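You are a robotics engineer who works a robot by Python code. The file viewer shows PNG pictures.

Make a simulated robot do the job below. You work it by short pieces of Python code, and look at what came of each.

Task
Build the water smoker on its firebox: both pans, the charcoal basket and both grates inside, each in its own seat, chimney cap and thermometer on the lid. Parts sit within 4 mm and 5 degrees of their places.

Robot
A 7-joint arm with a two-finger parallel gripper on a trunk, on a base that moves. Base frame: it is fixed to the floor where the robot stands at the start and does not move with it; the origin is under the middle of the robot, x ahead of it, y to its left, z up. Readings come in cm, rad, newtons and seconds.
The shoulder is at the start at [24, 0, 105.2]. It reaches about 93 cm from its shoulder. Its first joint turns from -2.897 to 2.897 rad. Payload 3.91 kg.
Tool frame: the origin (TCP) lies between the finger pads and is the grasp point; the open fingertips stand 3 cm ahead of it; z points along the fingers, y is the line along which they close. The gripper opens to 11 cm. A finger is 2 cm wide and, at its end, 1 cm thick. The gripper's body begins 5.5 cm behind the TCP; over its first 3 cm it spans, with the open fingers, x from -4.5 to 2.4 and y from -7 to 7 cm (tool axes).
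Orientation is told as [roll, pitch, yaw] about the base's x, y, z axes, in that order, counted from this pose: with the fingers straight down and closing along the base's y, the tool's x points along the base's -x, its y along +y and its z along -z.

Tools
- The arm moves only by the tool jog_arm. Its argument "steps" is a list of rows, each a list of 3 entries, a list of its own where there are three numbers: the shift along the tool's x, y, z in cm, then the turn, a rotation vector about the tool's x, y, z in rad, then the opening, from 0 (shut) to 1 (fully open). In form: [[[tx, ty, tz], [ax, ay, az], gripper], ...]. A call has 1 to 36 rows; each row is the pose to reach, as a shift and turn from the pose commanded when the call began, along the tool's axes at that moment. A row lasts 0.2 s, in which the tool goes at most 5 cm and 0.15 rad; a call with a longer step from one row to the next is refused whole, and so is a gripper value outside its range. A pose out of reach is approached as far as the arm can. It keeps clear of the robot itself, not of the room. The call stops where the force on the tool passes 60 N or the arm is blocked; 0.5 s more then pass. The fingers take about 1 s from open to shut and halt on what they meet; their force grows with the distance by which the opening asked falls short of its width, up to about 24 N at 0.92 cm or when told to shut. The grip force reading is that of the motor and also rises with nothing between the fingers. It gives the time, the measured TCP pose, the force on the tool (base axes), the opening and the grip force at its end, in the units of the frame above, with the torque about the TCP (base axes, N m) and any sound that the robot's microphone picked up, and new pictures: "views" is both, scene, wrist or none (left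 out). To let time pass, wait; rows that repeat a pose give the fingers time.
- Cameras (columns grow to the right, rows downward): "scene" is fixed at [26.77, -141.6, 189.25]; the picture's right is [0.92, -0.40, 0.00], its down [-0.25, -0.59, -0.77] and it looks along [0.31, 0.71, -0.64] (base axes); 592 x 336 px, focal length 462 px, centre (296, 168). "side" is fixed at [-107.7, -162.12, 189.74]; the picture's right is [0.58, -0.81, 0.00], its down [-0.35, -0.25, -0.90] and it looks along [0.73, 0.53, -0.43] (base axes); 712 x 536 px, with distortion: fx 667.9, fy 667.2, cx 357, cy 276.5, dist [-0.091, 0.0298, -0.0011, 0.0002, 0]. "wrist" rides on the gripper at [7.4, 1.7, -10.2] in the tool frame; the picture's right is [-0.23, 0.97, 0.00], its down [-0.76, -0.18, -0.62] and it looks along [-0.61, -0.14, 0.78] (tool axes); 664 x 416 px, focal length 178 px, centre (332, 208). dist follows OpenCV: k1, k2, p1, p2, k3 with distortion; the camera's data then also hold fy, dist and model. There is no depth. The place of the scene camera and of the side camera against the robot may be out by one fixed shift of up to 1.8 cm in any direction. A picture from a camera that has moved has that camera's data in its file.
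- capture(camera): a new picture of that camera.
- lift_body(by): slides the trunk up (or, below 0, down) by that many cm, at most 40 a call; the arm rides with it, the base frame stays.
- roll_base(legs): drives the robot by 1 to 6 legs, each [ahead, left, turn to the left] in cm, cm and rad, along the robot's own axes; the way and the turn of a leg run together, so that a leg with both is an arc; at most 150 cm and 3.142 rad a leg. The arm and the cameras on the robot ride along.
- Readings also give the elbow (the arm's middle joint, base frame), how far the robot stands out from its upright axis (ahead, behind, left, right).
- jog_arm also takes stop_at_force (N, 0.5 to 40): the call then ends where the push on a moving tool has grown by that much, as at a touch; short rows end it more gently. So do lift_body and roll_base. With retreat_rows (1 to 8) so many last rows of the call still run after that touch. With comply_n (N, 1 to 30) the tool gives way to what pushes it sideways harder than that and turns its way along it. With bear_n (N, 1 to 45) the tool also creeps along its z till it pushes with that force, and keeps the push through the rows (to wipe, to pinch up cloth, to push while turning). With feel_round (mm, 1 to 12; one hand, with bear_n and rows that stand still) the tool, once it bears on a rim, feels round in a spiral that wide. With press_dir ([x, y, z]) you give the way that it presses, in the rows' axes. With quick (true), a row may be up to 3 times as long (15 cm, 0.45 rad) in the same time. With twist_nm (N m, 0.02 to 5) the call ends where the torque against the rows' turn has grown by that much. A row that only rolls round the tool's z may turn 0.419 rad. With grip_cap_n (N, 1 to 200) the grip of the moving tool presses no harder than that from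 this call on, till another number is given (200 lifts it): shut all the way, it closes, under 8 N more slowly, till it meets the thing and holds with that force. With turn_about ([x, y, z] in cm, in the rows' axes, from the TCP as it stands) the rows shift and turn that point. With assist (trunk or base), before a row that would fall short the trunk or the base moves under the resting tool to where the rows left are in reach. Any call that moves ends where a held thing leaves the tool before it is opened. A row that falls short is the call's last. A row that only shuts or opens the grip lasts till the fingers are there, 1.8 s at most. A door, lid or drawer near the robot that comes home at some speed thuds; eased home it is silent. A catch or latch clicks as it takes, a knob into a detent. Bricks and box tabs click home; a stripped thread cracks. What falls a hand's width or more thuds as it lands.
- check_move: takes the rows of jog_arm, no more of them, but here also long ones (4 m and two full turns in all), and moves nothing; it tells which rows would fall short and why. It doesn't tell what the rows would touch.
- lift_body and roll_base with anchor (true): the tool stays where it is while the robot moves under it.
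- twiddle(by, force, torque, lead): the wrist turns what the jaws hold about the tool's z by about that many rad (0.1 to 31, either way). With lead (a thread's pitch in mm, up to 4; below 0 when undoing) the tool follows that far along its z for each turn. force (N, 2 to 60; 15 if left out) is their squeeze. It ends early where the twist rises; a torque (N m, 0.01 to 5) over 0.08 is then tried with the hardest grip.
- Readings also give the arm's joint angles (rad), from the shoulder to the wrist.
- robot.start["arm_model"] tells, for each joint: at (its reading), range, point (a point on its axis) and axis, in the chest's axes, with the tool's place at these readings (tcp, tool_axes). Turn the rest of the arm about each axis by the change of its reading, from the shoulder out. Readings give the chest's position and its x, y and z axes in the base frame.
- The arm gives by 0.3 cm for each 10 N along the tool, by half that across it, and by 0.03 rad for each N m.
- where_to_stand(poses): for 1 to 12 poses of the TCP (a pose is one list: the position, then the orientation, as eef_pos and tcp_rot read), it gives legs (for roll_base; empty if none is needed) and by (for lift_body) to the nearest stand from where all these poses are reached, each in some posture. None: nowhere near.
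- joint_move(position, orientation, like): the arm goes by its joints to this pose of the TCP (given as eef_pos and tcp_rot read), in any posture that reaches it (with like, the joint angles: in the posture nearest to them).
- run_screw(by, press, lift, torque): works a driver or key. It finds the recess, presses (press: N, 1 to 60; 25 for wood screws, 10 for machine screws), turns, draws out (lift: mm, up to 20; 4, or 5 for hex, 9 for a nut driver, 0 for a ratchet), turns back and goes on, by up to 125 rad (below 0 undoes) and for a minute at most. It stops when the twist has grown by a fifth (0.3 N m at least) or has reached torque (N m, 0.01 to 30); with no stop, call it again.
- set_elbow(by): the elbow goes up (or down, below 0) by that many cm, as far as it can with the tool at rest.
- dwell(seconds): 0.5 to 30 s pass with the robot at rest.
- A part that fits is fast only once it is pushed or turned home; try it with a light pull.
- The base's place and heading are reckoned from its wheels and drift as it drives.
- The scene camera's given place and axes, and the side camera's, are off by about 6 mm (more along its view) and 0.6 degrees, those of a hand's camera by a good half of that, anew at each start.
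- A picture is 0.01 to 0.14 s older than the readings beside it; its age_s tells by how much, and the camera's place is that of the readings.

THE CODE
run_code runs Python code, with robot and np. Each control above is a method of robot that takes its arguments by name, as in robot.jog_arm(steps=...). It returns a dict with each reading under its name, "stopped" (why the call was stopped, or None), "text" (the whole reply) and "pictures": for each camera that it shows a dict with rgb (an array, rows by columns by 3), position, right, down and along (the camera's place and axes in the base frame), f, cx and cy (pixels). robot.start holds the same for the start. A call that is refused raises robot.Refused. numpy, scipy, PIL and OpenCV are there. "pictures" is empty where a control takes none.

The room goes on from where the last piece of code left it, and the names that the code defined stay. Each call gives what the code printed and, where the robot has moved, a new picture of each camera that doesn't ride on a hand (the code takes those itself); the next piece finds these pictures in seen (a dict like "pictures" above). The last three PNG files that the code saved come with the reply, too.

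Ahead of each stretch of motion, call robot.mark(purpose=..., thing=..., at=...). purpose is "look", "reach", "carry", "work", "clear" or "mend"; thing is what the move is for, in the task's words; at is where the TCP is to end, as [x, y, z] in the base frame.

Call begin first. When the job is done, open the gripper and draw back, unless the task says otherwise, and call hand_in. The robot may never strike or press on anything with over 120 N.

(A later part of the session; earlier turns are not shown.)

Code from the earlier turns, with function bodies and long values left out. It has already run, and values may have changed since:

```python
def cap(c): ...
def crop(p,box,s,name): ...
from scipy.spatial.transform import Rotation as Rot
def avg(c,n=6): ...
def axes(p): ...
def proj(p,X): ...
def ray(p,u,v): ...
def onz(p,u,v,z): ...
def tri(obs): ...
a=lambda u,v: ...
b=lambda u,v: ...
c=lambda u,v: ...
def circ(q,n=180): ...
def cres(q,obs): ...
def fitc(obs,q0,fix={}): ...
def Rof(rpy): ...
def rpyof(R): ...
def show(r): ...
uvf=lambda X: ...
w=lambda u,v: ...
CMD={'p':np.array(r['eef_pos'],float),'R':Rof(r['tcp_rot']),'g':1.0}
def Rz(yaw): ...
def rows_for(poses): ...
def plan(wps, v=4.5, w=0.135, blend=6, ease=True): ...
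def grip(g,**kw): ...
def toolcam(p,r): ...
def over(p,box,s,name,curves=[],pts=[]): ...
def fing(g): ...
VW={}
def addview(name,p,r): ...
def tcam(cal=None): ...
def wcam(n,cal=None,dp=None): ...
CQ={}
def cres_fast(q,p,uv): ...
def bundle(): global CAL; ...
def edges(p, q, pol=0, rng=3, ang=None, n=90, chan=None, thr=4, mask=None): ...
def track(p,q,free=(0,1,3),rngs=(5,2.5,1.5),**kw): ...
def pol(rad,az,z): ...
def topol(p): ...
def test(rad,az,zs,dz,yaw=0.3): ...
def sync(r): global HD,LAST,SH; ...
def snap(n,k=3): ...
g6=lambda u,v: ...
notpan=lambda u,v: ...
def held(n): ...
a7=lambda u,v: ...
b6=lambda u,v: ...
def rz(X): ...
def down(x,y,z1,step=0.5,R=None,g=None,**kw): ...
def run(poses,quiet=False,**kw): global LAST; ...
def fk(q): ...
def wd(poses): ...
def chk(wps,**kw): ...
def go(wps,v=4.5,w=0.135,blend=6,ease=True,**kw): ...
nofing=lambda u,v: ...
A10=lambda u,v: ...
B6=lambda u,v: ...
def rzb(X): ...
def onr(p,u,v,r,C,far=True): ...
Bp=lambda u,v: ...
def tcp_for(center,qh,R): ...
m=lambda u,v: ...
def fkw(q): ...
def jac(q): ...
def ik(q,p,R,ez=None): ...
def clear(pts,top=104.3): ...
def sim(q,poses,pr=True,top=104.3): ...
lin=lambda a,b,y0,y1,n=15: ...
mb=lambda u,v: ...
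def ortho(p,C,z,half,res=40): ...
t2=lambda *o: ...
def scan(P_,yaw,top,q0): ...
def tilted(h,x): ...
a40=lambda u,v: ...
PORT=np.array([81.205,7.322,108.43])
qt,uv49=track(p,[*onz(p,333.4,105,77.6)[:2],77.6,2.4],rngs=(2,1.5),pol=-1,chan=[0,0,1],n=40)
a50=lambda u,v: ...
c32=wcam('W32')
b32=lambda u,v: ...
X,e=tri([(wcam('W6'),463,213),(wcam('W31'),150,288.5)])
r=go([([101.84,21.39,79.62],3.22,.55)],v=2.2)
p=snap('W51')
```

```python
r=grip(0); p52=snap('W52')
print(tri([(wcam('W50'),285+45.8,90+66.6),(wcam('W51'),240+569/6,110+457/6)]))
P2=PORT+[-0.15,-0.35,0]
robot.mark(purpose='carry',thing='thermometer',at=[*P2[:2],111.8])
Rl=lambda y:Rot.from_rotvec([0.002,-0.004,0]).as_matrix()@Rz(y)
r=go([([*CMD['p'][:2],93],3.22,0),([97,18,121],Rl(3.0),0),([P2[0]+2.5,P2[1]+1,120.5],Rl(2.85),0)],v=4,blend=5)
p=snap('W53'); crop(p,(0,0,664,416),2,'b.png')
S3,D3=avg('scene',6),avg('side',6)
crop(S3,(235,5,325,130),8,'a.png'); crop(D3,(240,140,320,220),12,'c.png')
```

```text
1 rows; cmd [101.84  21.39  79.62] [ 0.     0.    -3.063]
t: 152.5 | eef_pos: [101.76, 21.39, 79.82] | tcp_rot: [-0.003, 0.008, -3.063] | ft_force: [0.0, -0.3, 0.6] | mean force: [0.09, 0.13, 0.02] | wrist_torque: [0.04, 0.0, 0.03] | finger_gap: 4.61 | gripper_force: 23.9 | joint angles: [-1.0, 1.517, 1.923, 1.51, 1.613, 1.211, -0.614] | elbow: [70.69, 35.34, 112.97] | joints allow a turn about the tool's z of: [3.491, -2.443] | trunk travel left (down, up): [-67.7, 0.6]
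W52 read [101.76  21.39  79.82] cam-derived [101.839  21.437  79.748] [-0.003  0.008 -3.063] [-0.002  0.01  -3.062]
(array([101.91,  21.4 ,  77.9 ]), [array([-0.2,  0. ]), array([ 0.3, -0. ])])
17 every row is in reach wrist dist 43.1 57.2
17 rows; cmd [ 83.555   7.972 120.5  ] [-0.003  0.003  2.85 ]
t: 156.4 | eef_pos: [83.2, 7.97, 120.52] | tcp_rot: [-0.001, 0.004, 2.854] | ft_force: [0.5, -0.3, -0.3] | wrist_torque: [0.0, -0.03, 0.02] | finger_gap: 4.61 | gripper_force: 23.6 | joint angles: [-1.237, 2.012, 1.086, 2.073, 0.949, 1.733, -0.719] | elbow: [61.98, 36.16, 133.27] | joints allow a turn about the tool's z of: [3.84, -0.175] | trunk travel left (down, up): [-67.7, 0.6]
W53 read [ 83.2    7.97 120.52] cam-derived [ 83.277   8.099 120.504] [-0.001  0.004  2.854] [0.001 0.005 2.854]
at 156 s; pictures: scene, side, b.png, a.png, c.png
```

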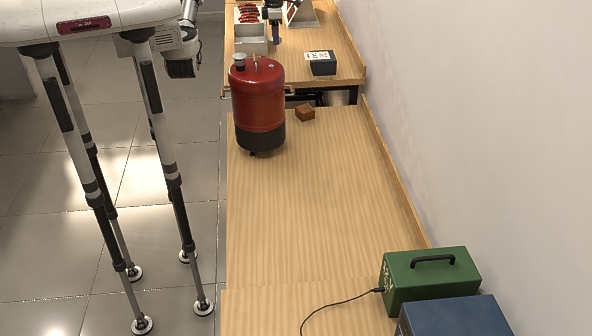

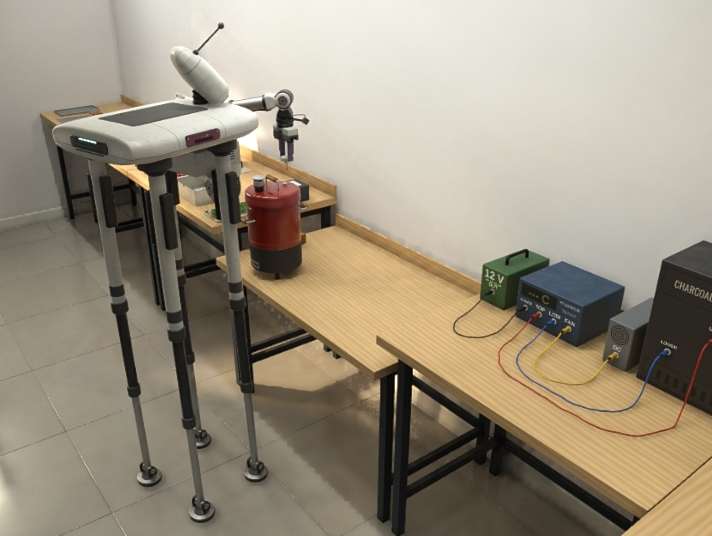

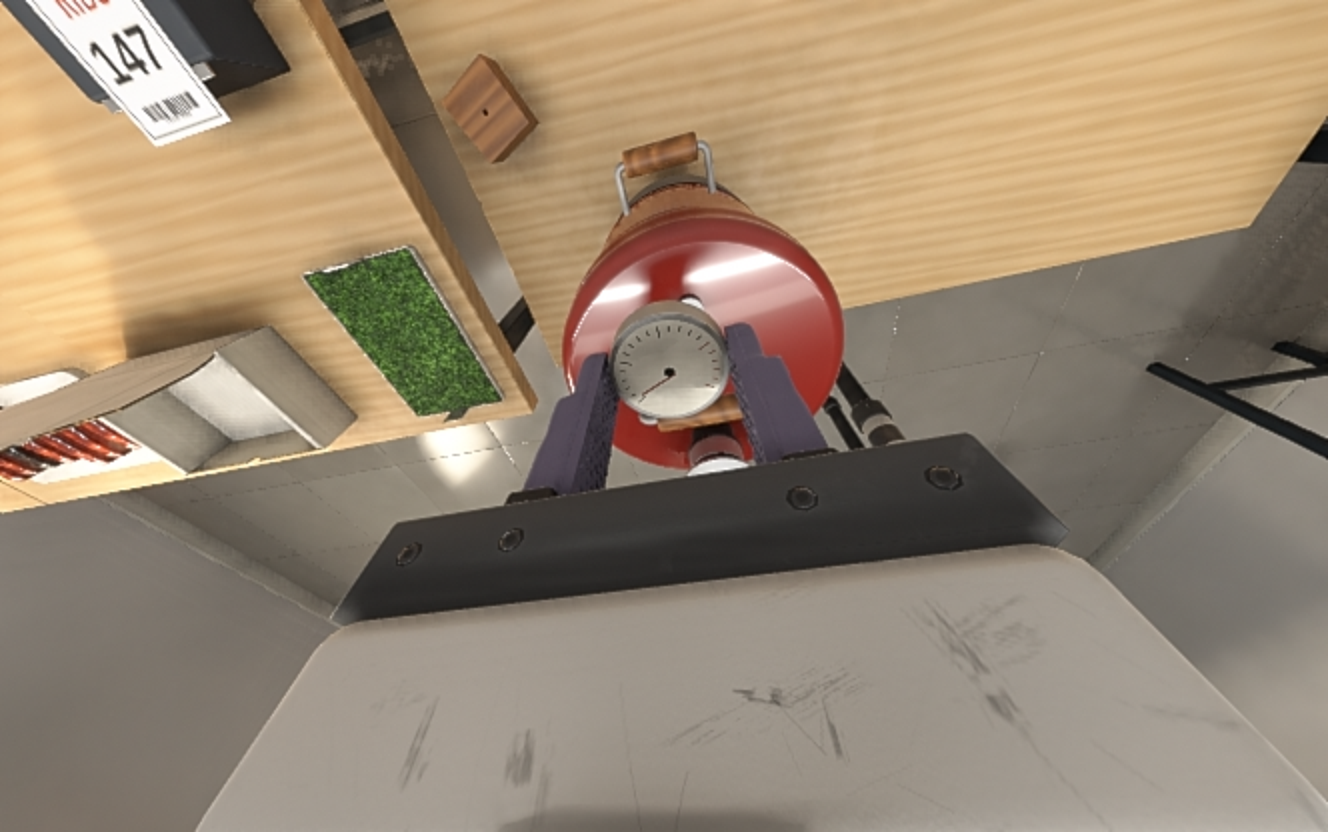

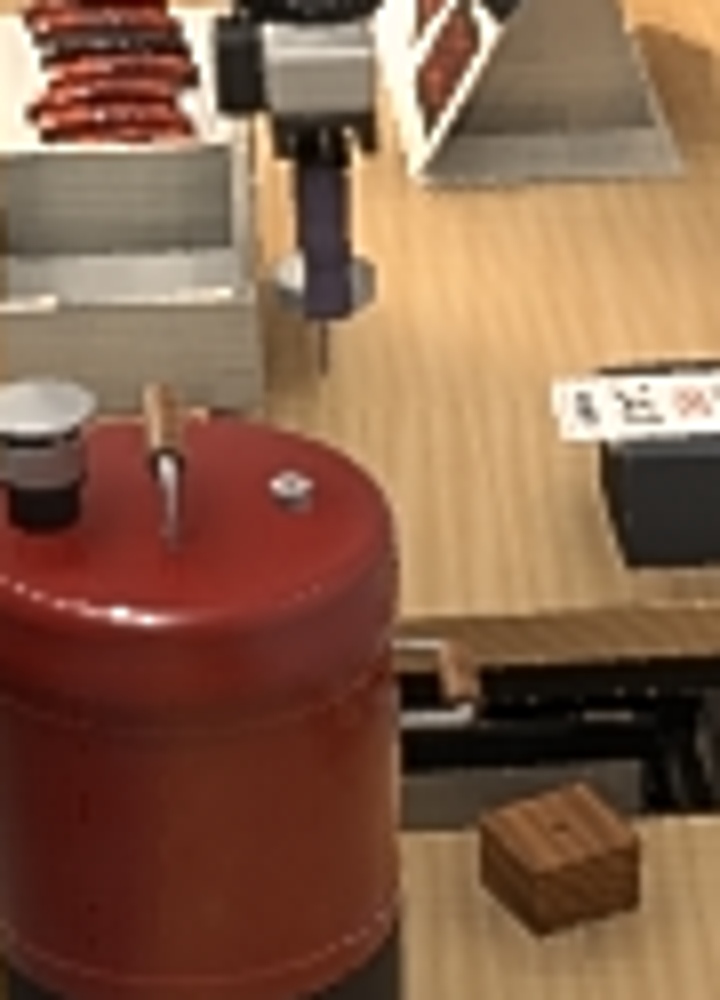

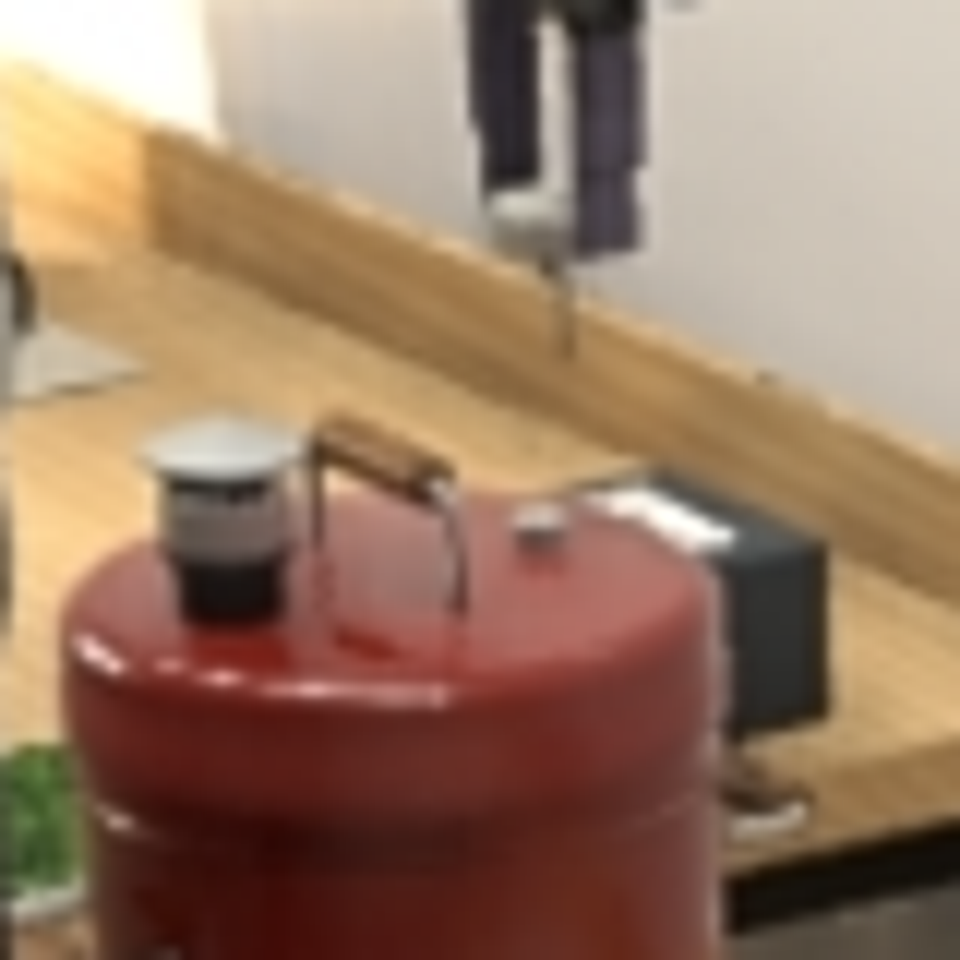

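```python
ql,uv=track(p,CQ['lid2'],free=(0,1),rngs=(5,3,1.5),pol=1,chan=[-.5,1,0],mask=lambda u,v:(150<v<195 and (u<300 or u>400)) or (215<v<236 and 305<u<343),n=240)
h=held('W53'); h2=held('W52')
def blob(pp,uv,rad=2.6,dark=True):
    g=pp['rgb'].astype(float).mean(2); uv=np.array(uv,float)
    for _ in range(5):
        yy,xx=np.mgrid[0:g.shape[0],0:g.shape[1]]; d=np.hypot(xx+.5-uv[0],yy+.5-uv[1]); bg=np.median(g[(d>rad)&(d<rad+1.2)]); m=d<=rad
        w_=np.clip(bg-g,0,None)*m; w_=np.clip(w_-.35*w_.max(),0,None); uv=np.array([(w_*(xx+.5)).sum(),(w_*(yy+.5)).sum()])/w_.sum()
    return uv
for hh in(h2,h):
    u_=blob(hh,[334.8,186.2],3.5); print(u_,onz(hh,*u_,-1.9))
hub=onz(h,*u_,-1.9)
P2=PORT+[*(ql-CQ['lid2'])[:2],0]; print(P2,proj(p,P2))
def rel(Sp,Dp,tipS,tipD):
    Xp,_=tri([(Sp,235+291/8,5+484/8),(Dp,240+541/12,140+517/12)]); Xt,_=tri([(Sp,*tipS),(Dp,*tipD)]); return Xt-Xp
print('tip-port from fixed cameras',rel(S3,D3,(235+324/8,5+375/8),(240+569/12,140+358/12)),'tcp-port',VW['W53']['p']-P2)
off=VW['W53']['p']-CMD['p']
r=go([(np.array([*P2[:2],119.8])-off,CMD['R'],0)],v=2,quiet=True)
p=snap('W54'); crop(p,(280,110,390,220),9,'b.png')
```

```text
track [ 75.521   9.266 106.736  10.677] 75 / 81 rms 0.17
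[334.733 186.335] [ 0.053 -0.009 -1.9  ]
[334.747 186.314] [ 0.054 -0.011 -1.9  ]
[ 81.128   7.591 108.43 ] [344.442 156.207]
tip-port from fixed cameras [1.98 0.29 4.96] tcp-port [ 2.111  0.443 12.082]
3 every row is in reach wrist dist 40.9 42.5
W54 read [ 81.05   7.55 120.  ] cam-derived [ 81.347   7.594 119.871] [-0.002  0.004  2.854] [-0.003  0.006  2.855]
at 157 s; pictures: scene, side, b.png
```

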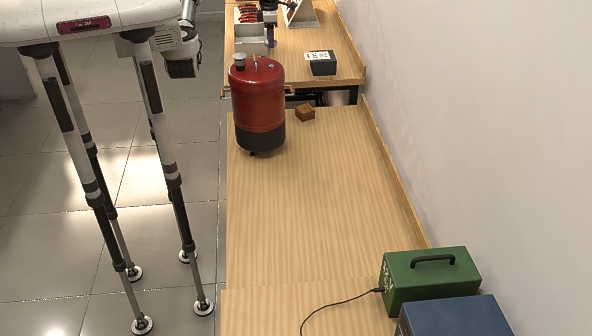

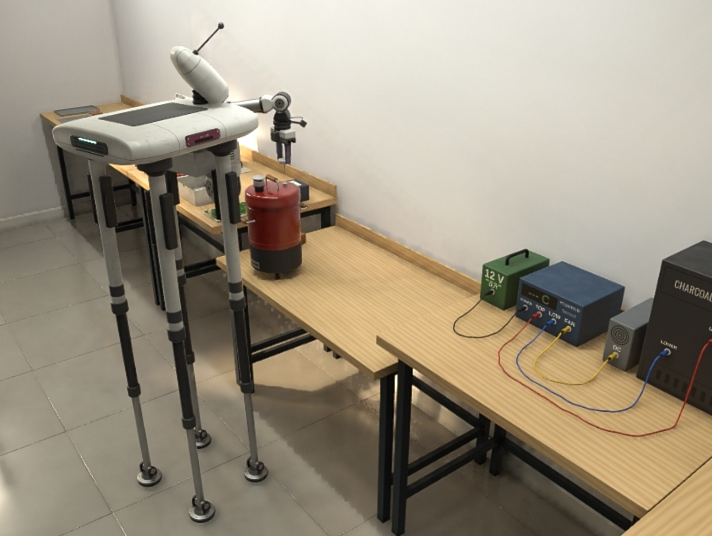

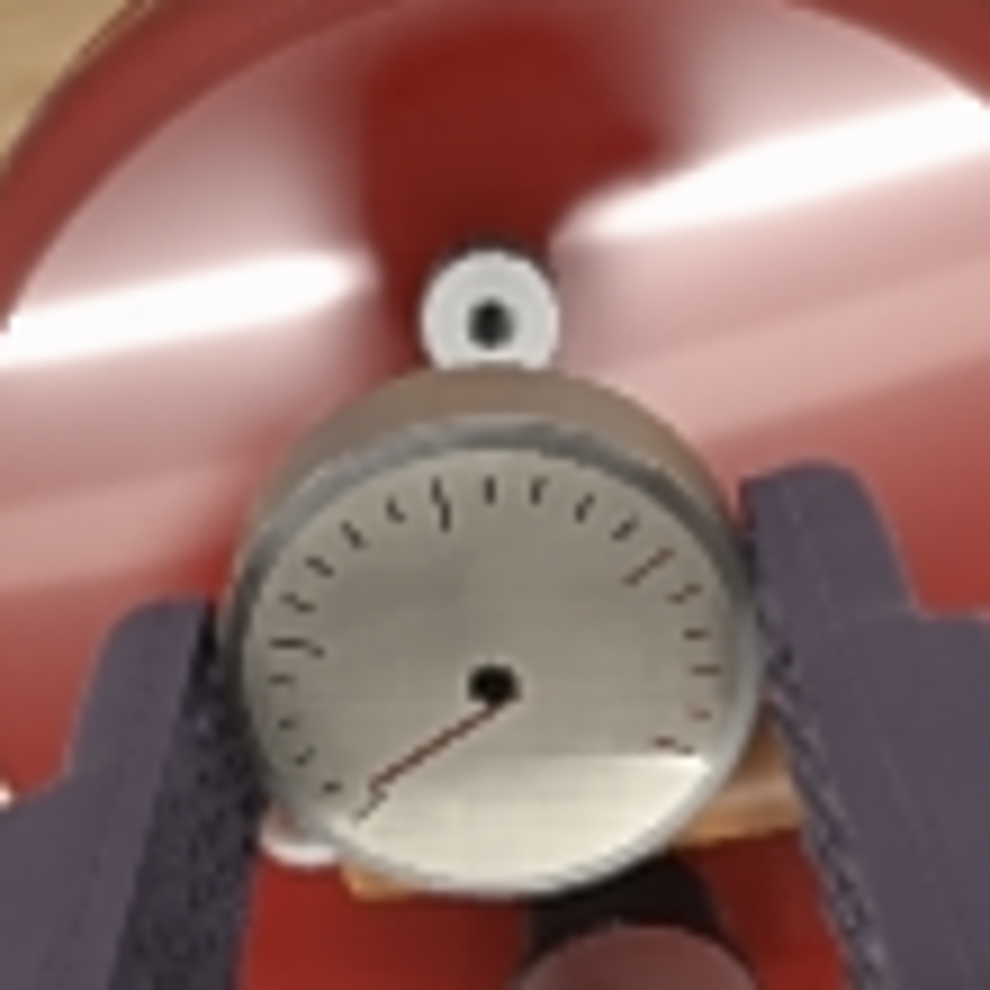

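```python
qp,_=track(p,[*P2,0.92],free=(0,1,3),rngs=(3,1.5),pol=-1,chan=[0,1,0],n=60,mask=lambda u,v:v<148.5)
print(onz(p,*blob(p,[334.5,145.8],3.8),108.43))
ql54,_=track(p,ql,free=(0,1),rngs=(3,1.5),pol=1,chan=[-.5,1,0],mask=lambda u,v:(130<v<190 and (u<290 or u>395)),n=240)
axT=VW['W52']['R'].T@[0,0,-1.]; axT[1]=0; tipT=np.array([hub[0],-hub[1],1.9])+axT*5.2; print('tip in tool',tipT)
tip=VW['W54']['p']+VW['W54']['R']@tipT; d=qp[:2]-tip[:2]; print(tip,d)
r=go([([*(CMD['p'][:2]+d),116.05],CMD['R'],0)],v=2,quiet=True)
p=snap('W55'); crop(p,(0,0,664,416),2,'b.png')
ql55,_=track(p,ql,free=(0,1),rngs=(3,1.5),pol=1,chan=[-.5,1,0],mask=lambda u,v:(130<v<195 and (u<275 or u>400)),n=240)
tip=VW['W55']['p']+VW['W55']['R']@tipT; print(tip,qp[:2]+(ql55-ql54)[:2]-tip[:2])
S4,D4=avg('scene',8),avg('side',8)
crop(S4,(255,45,287,77),30,'a.png'); crop(D4,(269,160,301,192),30,'c.png')
```

```text
track [ 81.081   7.543 108.43    0.921] 37 / 37 rms 0.1
[ 81.065   7.554 108.43 ]
 track [ 75.482   9.246 106.736  10.677] 61 / 68 rms 0.28
tip in tool [0.007 0.011 7.1  ]
[ 81.242   7.567 112.836] [-0.161 -0.025]
4 every row is in reach wrist dist 38.7 40.5
W55 read [ 81.08   7.51 116.29] cam-derived [ 81.198   7.619 116.267] [-0.001  0.004  2.854] [-0.003  0.008  2.852]
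 track [ 75.535   9.327 106.736  10.677] 58 / 64 rms 0.3
[ 81.187   7.553 109.179] [-0.053  0.071]
at 159 s; pictures: scene, side, b.png, a.png, c.png
```

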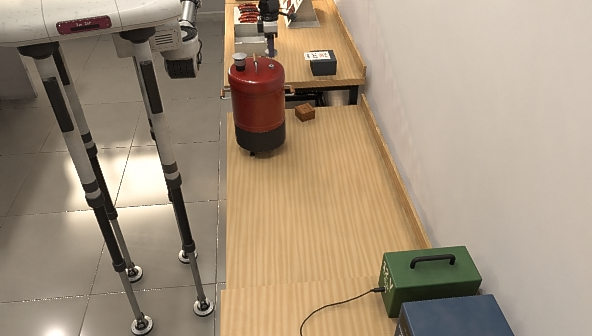

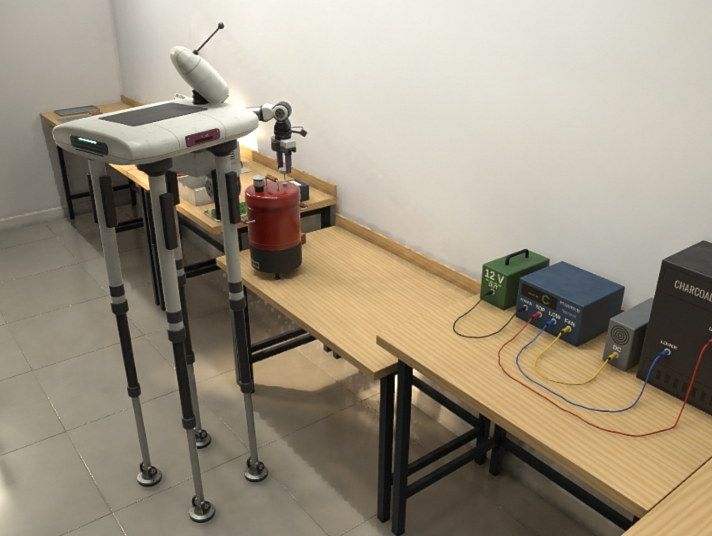

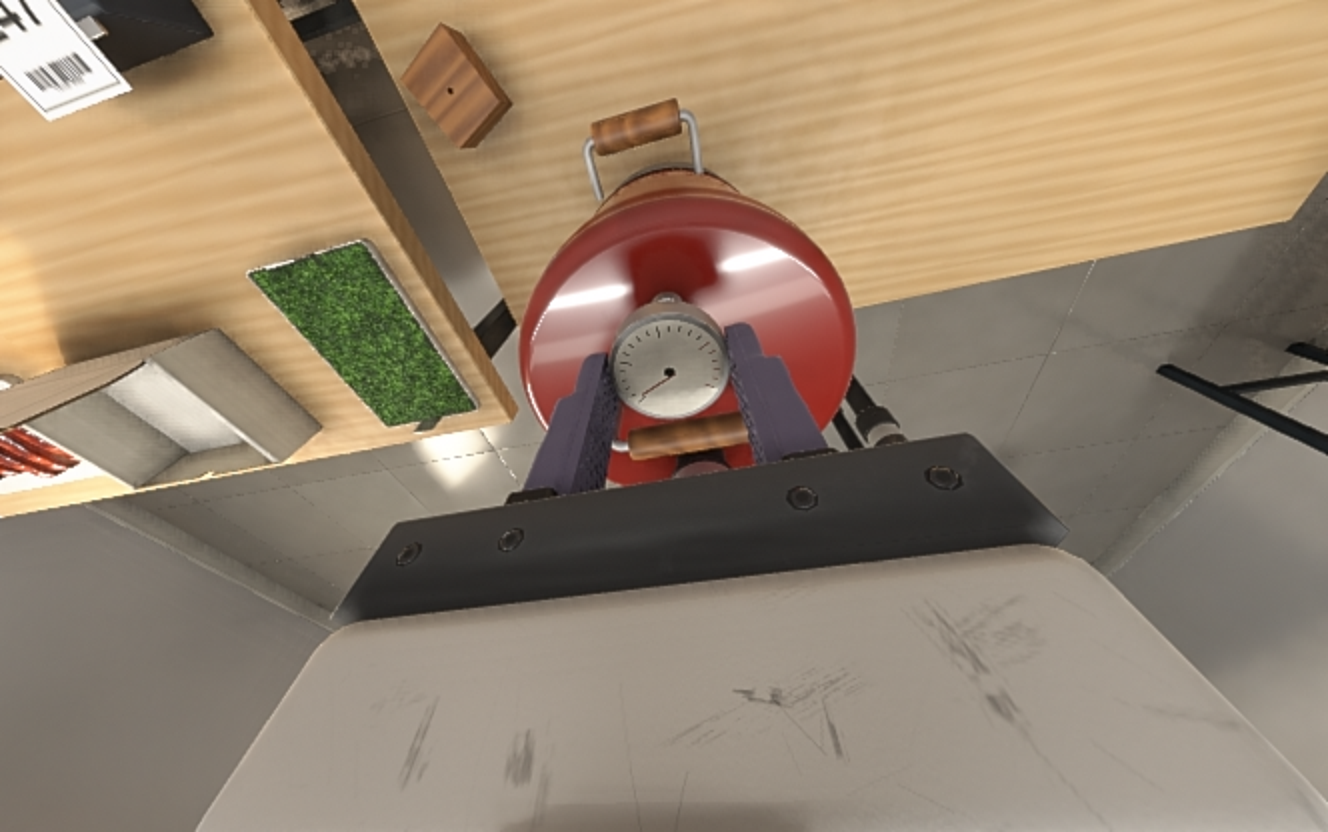

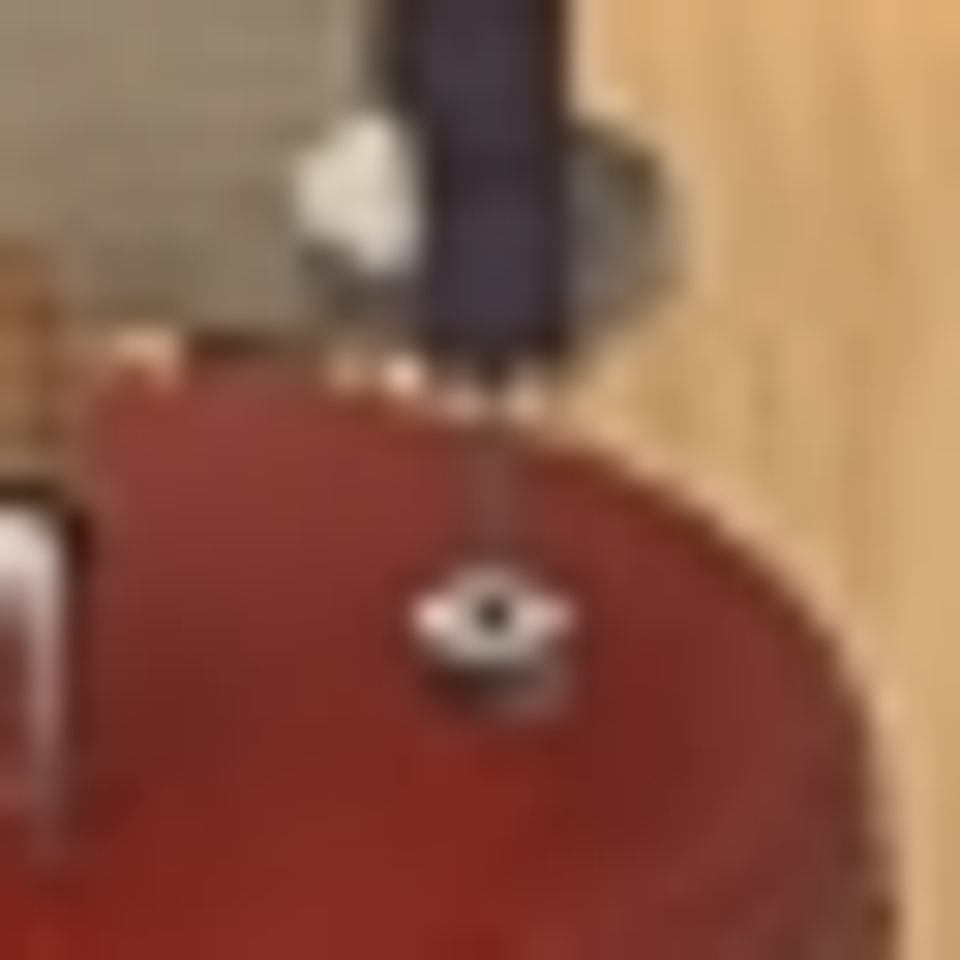

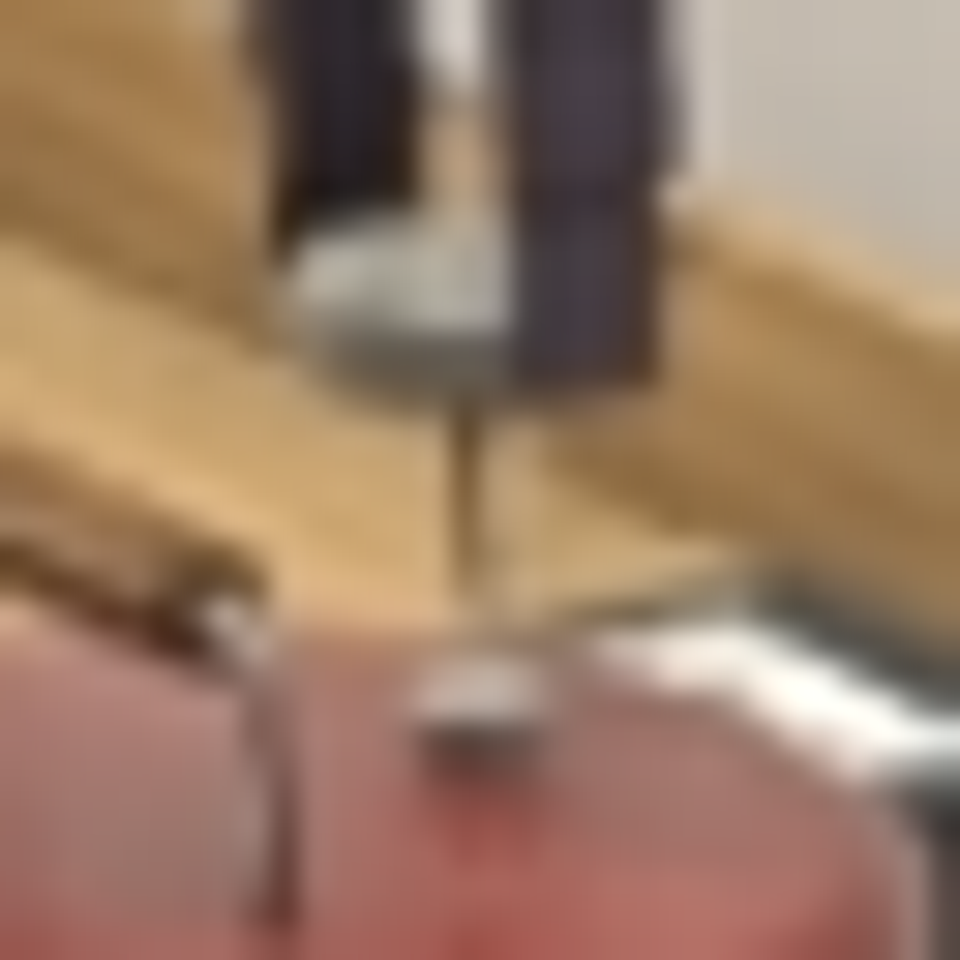

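```python
r=down(*(CMD['p'][:2]+[-0.05,0.03]),111.0,step=0.35,stop_at_force=3)
p=snap('W56'); crop(p,(240,110,430,250),6,'b.png')
crop(avg('side',4),(240,150,320,230),12,'c.png')
```

```text
15 rows; cmd [ 81.233   7.534 114.12 ] [-0.003  0.003  2.85 ]
t: 160.7 | eef_pos: [81.05, 7.5, 114.12] | tcp_rot: [-0.002, 0.004, 2.854] | ft_force: [-0.2, 0.3, -3.5] | wrist_torque: [0.05, 0.0, -0.03] | finger_gap: 4.61 | gripper_force: 24.4 | joint angles: [-1.276, 1.951, 1.162, 2.251, 1.028, 1.623, -0.789] | elbow: [61.34, 37.72, 131.02] | joints allow a turn about the tool's z of: [3.84, -0.349] | trunk travel left (down, up): [-67.8, 0.5] | stopped in row 8: the force on the tool changed by as much as was asked; the commanded pose now lies on the row's line, as far along as the tool got
W56 read [ 81.05   7.5  114.12] cam-derived [ 81.127   7.575 114.265] [-0.002  0.004  2.854] [-0.003  0.007  2.855]
at 161 s; pictures: scene, side, b.png, c.png
```

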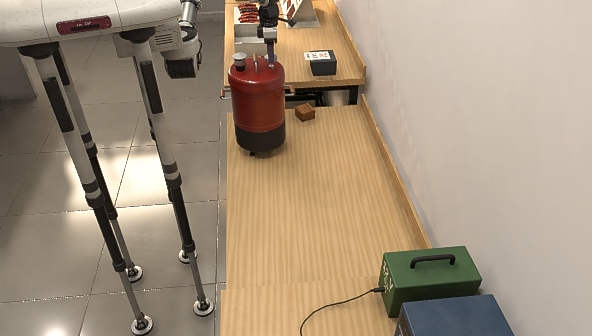

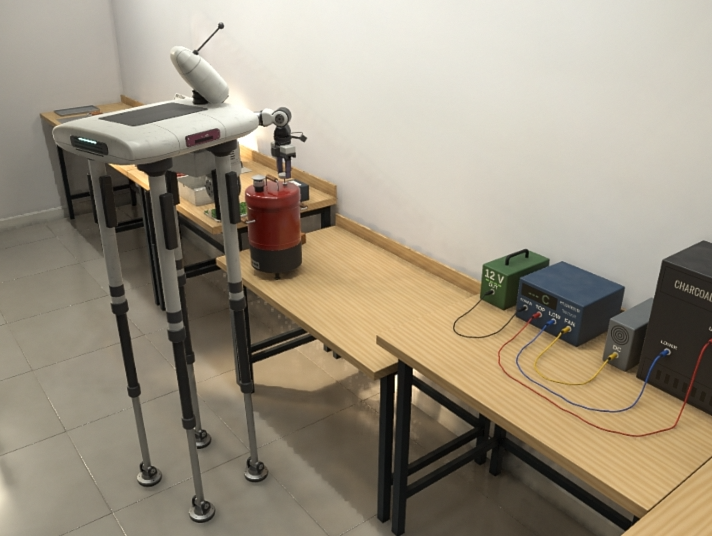

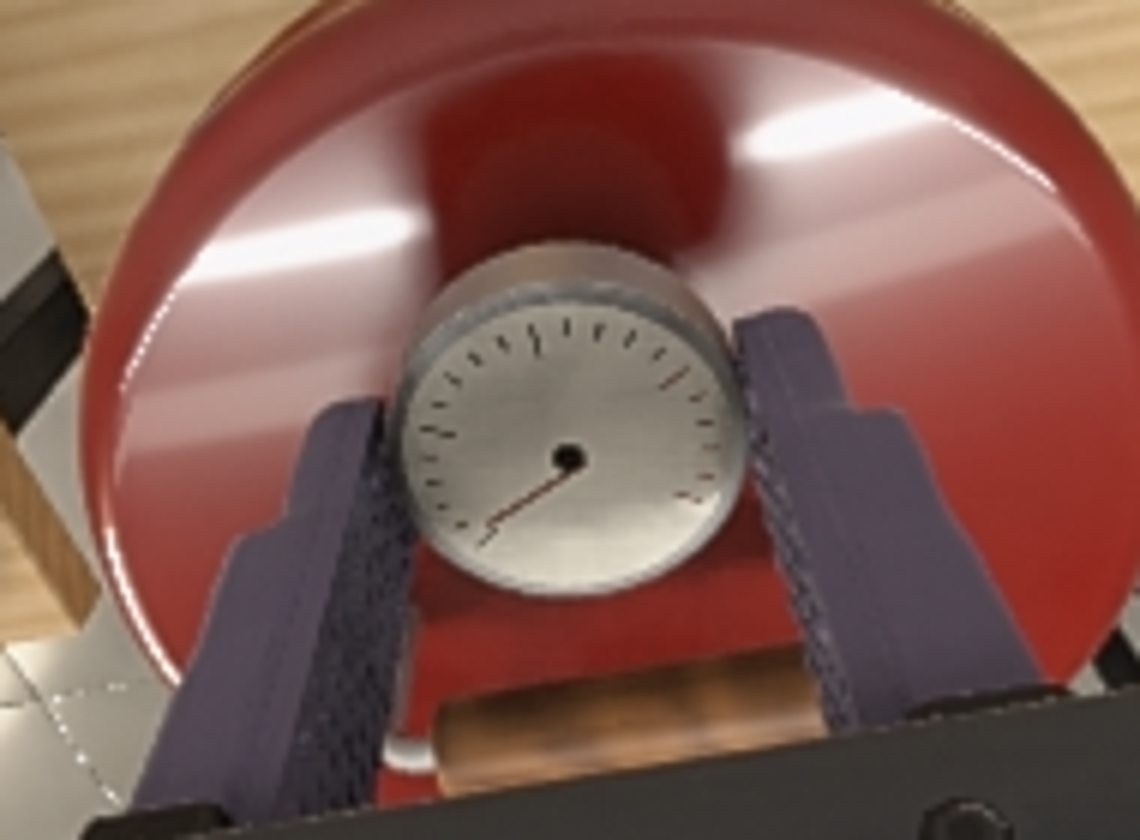

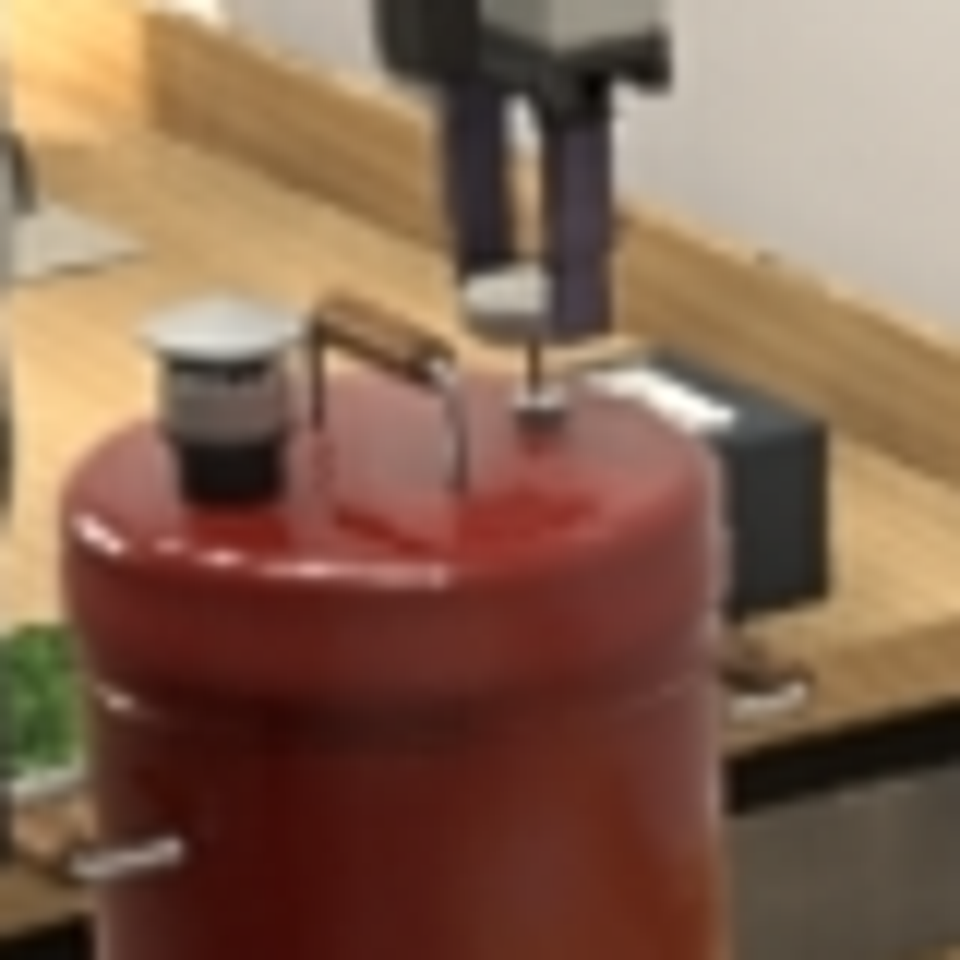

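```python
robot.mark(purpose='work',thing='thermometer',at=[81.1,7.55,111.85])
r=run([(CMD['p'].copy(),CMD['R'],0)]*12,bear_n=15)
p=snap('W57'); crop(p,(240,110,430,250),6,'b.png'); print(onz(held('W57'),*blob(p,[334.8,186.2],3.5),-1.9))
crop(avg('side',4),(240,150,320,230),12,'c.png')
```

```text
12 rows; cmd [ 81.233   7.534 114.12 ] [-0.003  0.003  2.85 ]
t: 163.3 | eef_pos: [80.94, 7.54, 112.67] | tcp_rot: [-0.007, 0.007, 2.854] | ft_force: [-0.1, 2.9, 7.8] | mean force: [0.75, 1.38, 6.92] | wrist_torque: [0.15, -0.04, 0.01] | finger_gap: 4.61 | gripper_force: 23.4 | joint angles: [-1.272, 1.941, 1.199, 2.276, 1.063, 1.595, -0.801] | elbow: [61.12, 37.66, 130.36] | joints allow a turn about the tool's z of: [3.84, -0.524] | trunk travel left (down, up): [-67.8, 0.5]
W57 read [ 80.94   7.54 112.67] cam-derived [ 81.03    7.521 112.444] [-0.007  0.007  2.854] [-0.007  0.009  2.855]
[ 0.041 -0.007 -1.9  ]
at 163 s; pictures: scene, side, b.png, c.png
```

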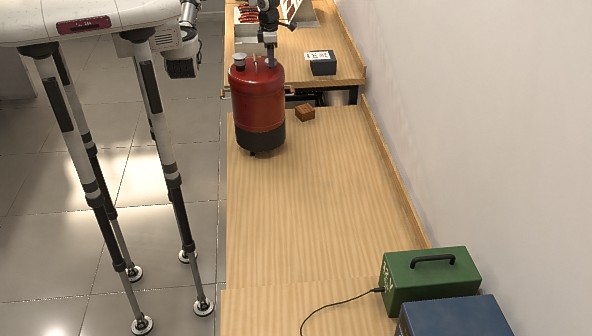

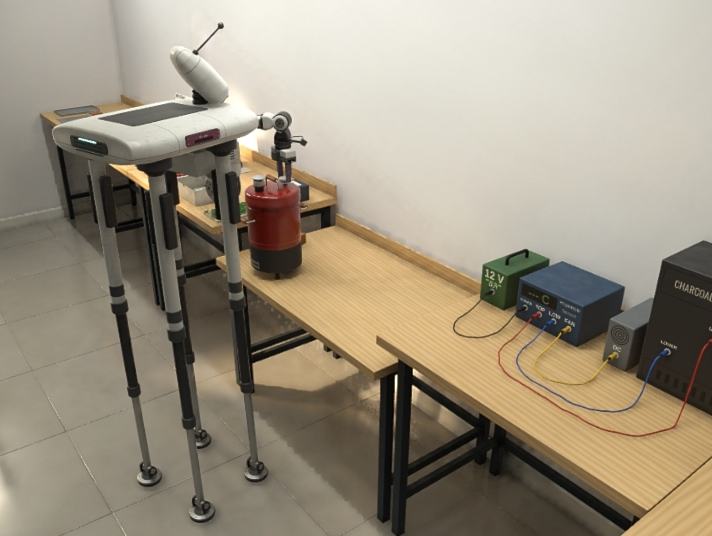

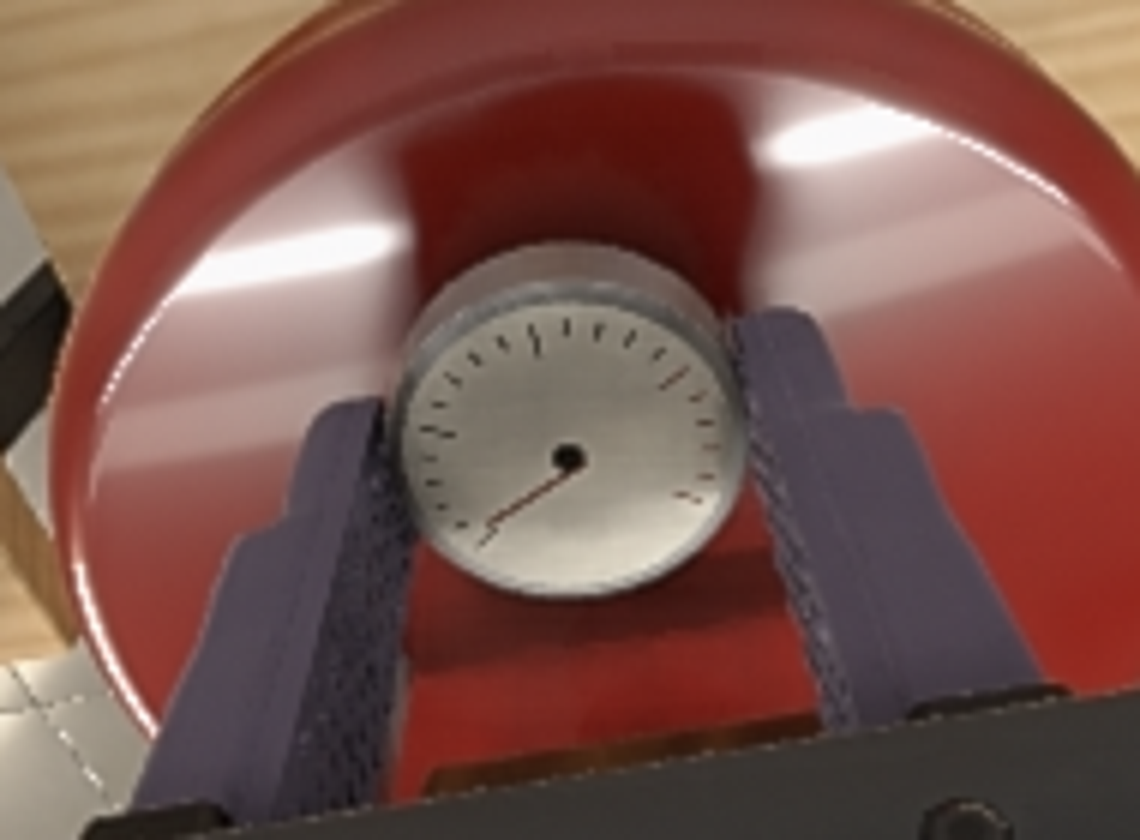

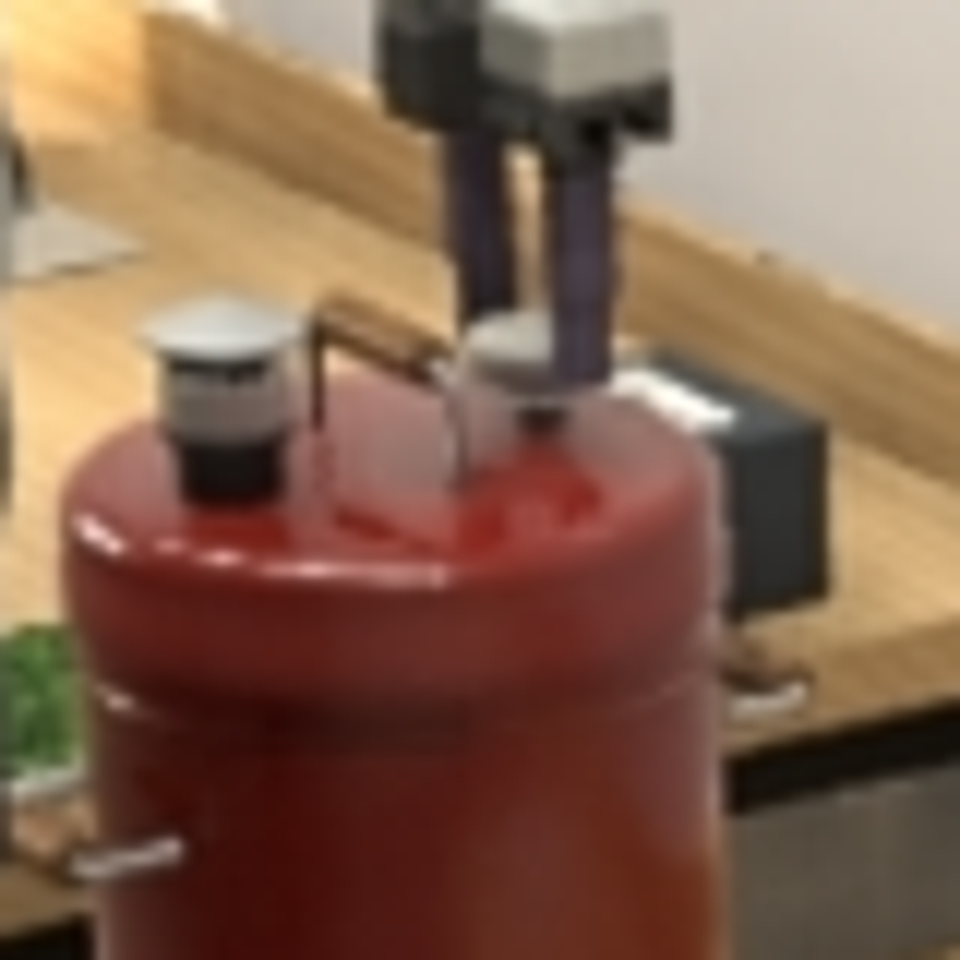

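```python
r=run([(CMD['p']+[0,0.05,0],CMD['R'],0)]*11,bear_n=18)
p=snap('W58'); print(onz(held('W58'),*blob(p,[334.8,186.2],3.5),-1.9))
crop(avg('side',4),(240,150,320,230),12,'c.png')
```

```text
11 rows; cmd [ 81.233   7.584 114.12 ] [-0.003  0.003  2.85 ]
t: 165.8 | eef_pos: [80.83, 7.43, 111.99] | tcp_rot: [-0.003, 0.013, 2.854] | ft_force: [3.2, -1.0, 18.7] | mean force: [2.59, 0.01, 13.62] | wrist_torque: [0.02, -0.04, -0.01] | finger_gap: 4.66 | gripper_force: 24.2 | joint angles: [-1.276, 1.929, 1.213, 2.288, 1.08, 1.581, -0.801] | elbow: [61.63, 37.84, 129.78] | joints allow a turn about the tool's z of: [3.84, -0.524] | trunk travel left (down, up): [-67.8, 0.5] | heard: snap
W58 read [ 80.83   7.43 111.99] cam-derived [ 81.203   7.564 111.756] [-0.003  0.013  2.854] [-0.004  0.014  2.856]
[ 0.043 -0.008 -1.9  ]
at 166 s; pictures: scene, side, c.png
```

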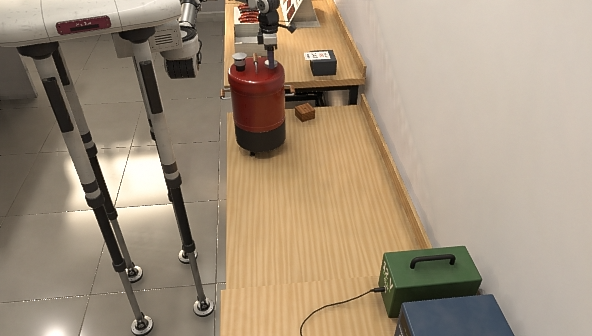

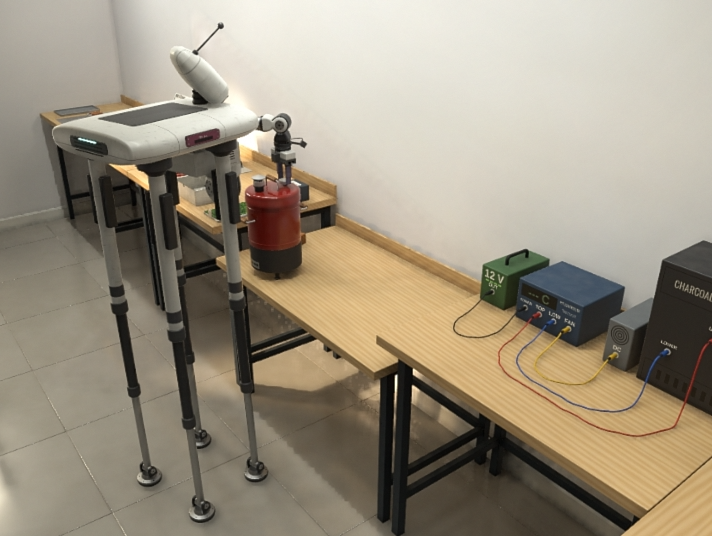

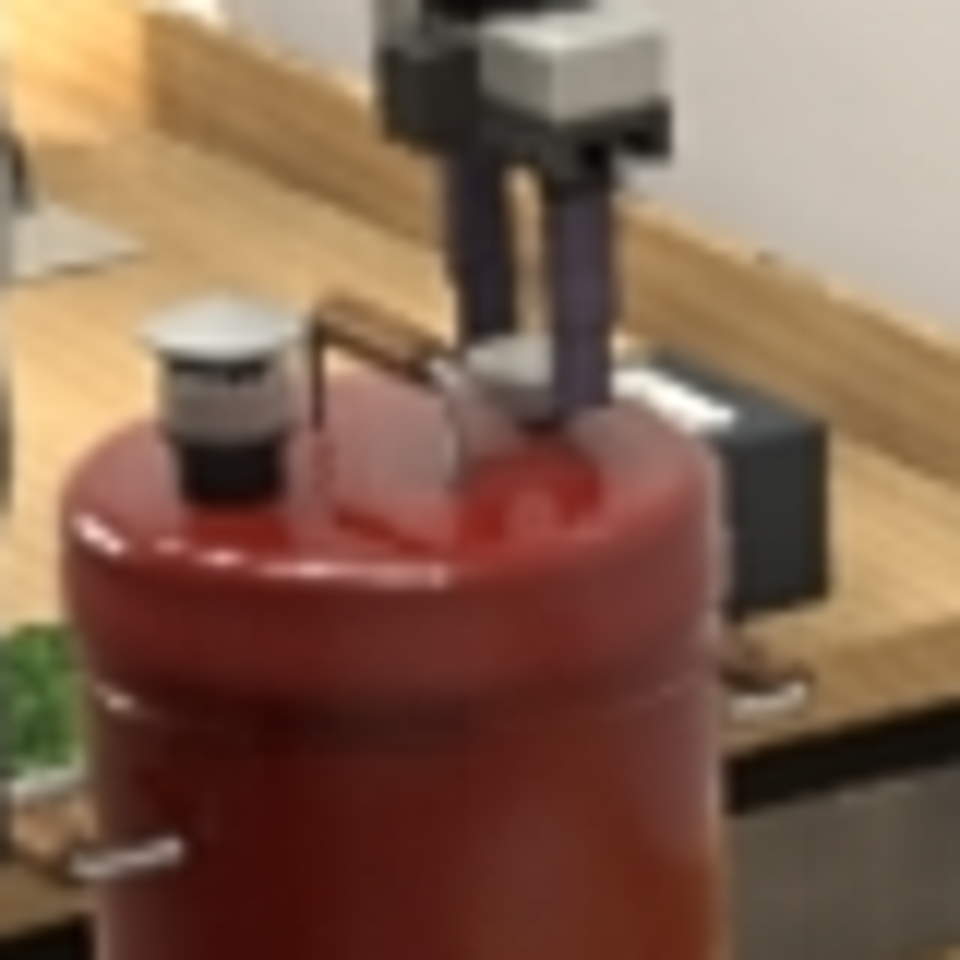

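```python
CMD['p']=np.array([81.05,7.52,111.25])
r=run([(CMD['p']+[0,0,dz],CMD['R'],0) for dz in(0.4,0.72,0.72,0.72)])
```

```text
4 rows; cmd [ 81.05   7.52 111.97] [-0.003  0.003  2.85 ]
t: 166.7 | eef_pos: [80.85, 7.43, 111.99] | tcp_rot: [-0.001, 0.008, 2.854] | ft_force: [2.8, -0.3, -0.2] | mean force: [2.69, -0.4, -0.71] | wrist_torque: [0.0, -0.1, -0.03] | finger_gap: 4.66 | gripper_force: 24.0 | joint angles: [-1.276, 1.93, 1.211, 2.286, 1.077, 1.583, -0.801] | elbow: [61.49, 37.93, 130.19] | joints allow a turn about the tool's z of: [3.84, -0.524] | trunk travel left (down, up): [-67.8, 0.5]
at 167 s; pictures: scene, side
```

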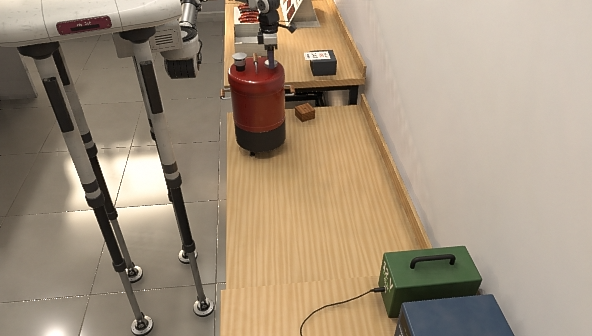

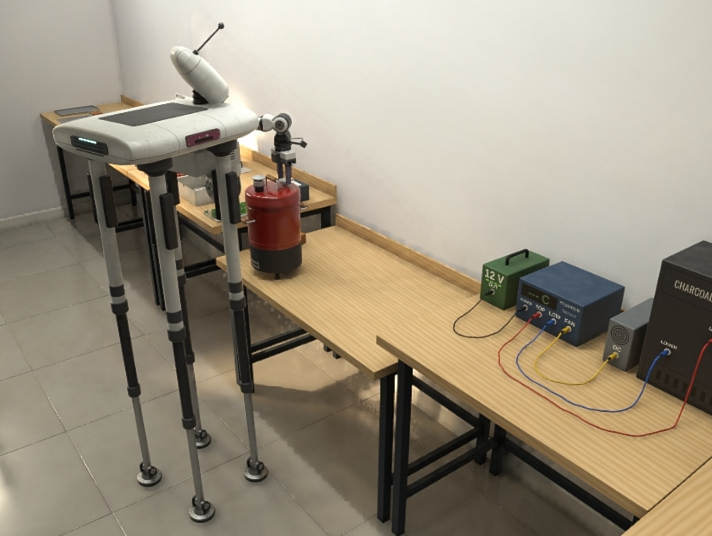

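```python
r=run([(CMD['p']+[0.06,0,0.12],CMD['R'],0)]*3)
p=snap('W59')
```

```text
3 rows; cmd [ 81.11   7.52 112.09] [-0.003  0.003  2.85 ]
t: 167.4 | eef_pos: [80.87, 7.42, 111.99] | tcp_rot: [0.0, 0.006, 2.854] | ft_force: [0.9, -0.7, -4.9] | mean force: [1.21, -0.33, -3.07] | wrist_torque: [0.04, 0.0, -0.03] | finger_gap: 4.66 | gripper_force: 23.1 | joint angles: [-1.272, 1.93, 1.215, 2.285, 1.075, 1.585, -0.799] | elbow: [61.13, 37.55, 129.97] | joints allow a turn about the tool's z of: [3.84, -0.524] | trunk travel left (down, up): [-67.8, 0.5]
W59 read [ 80.87   7.42 111.99] cam-derived [ 81.089   7.583 111.946] [0.    0.006 2.854] [-0.003  0.007  2.854]
at 167 s; pictures: scene, side
```

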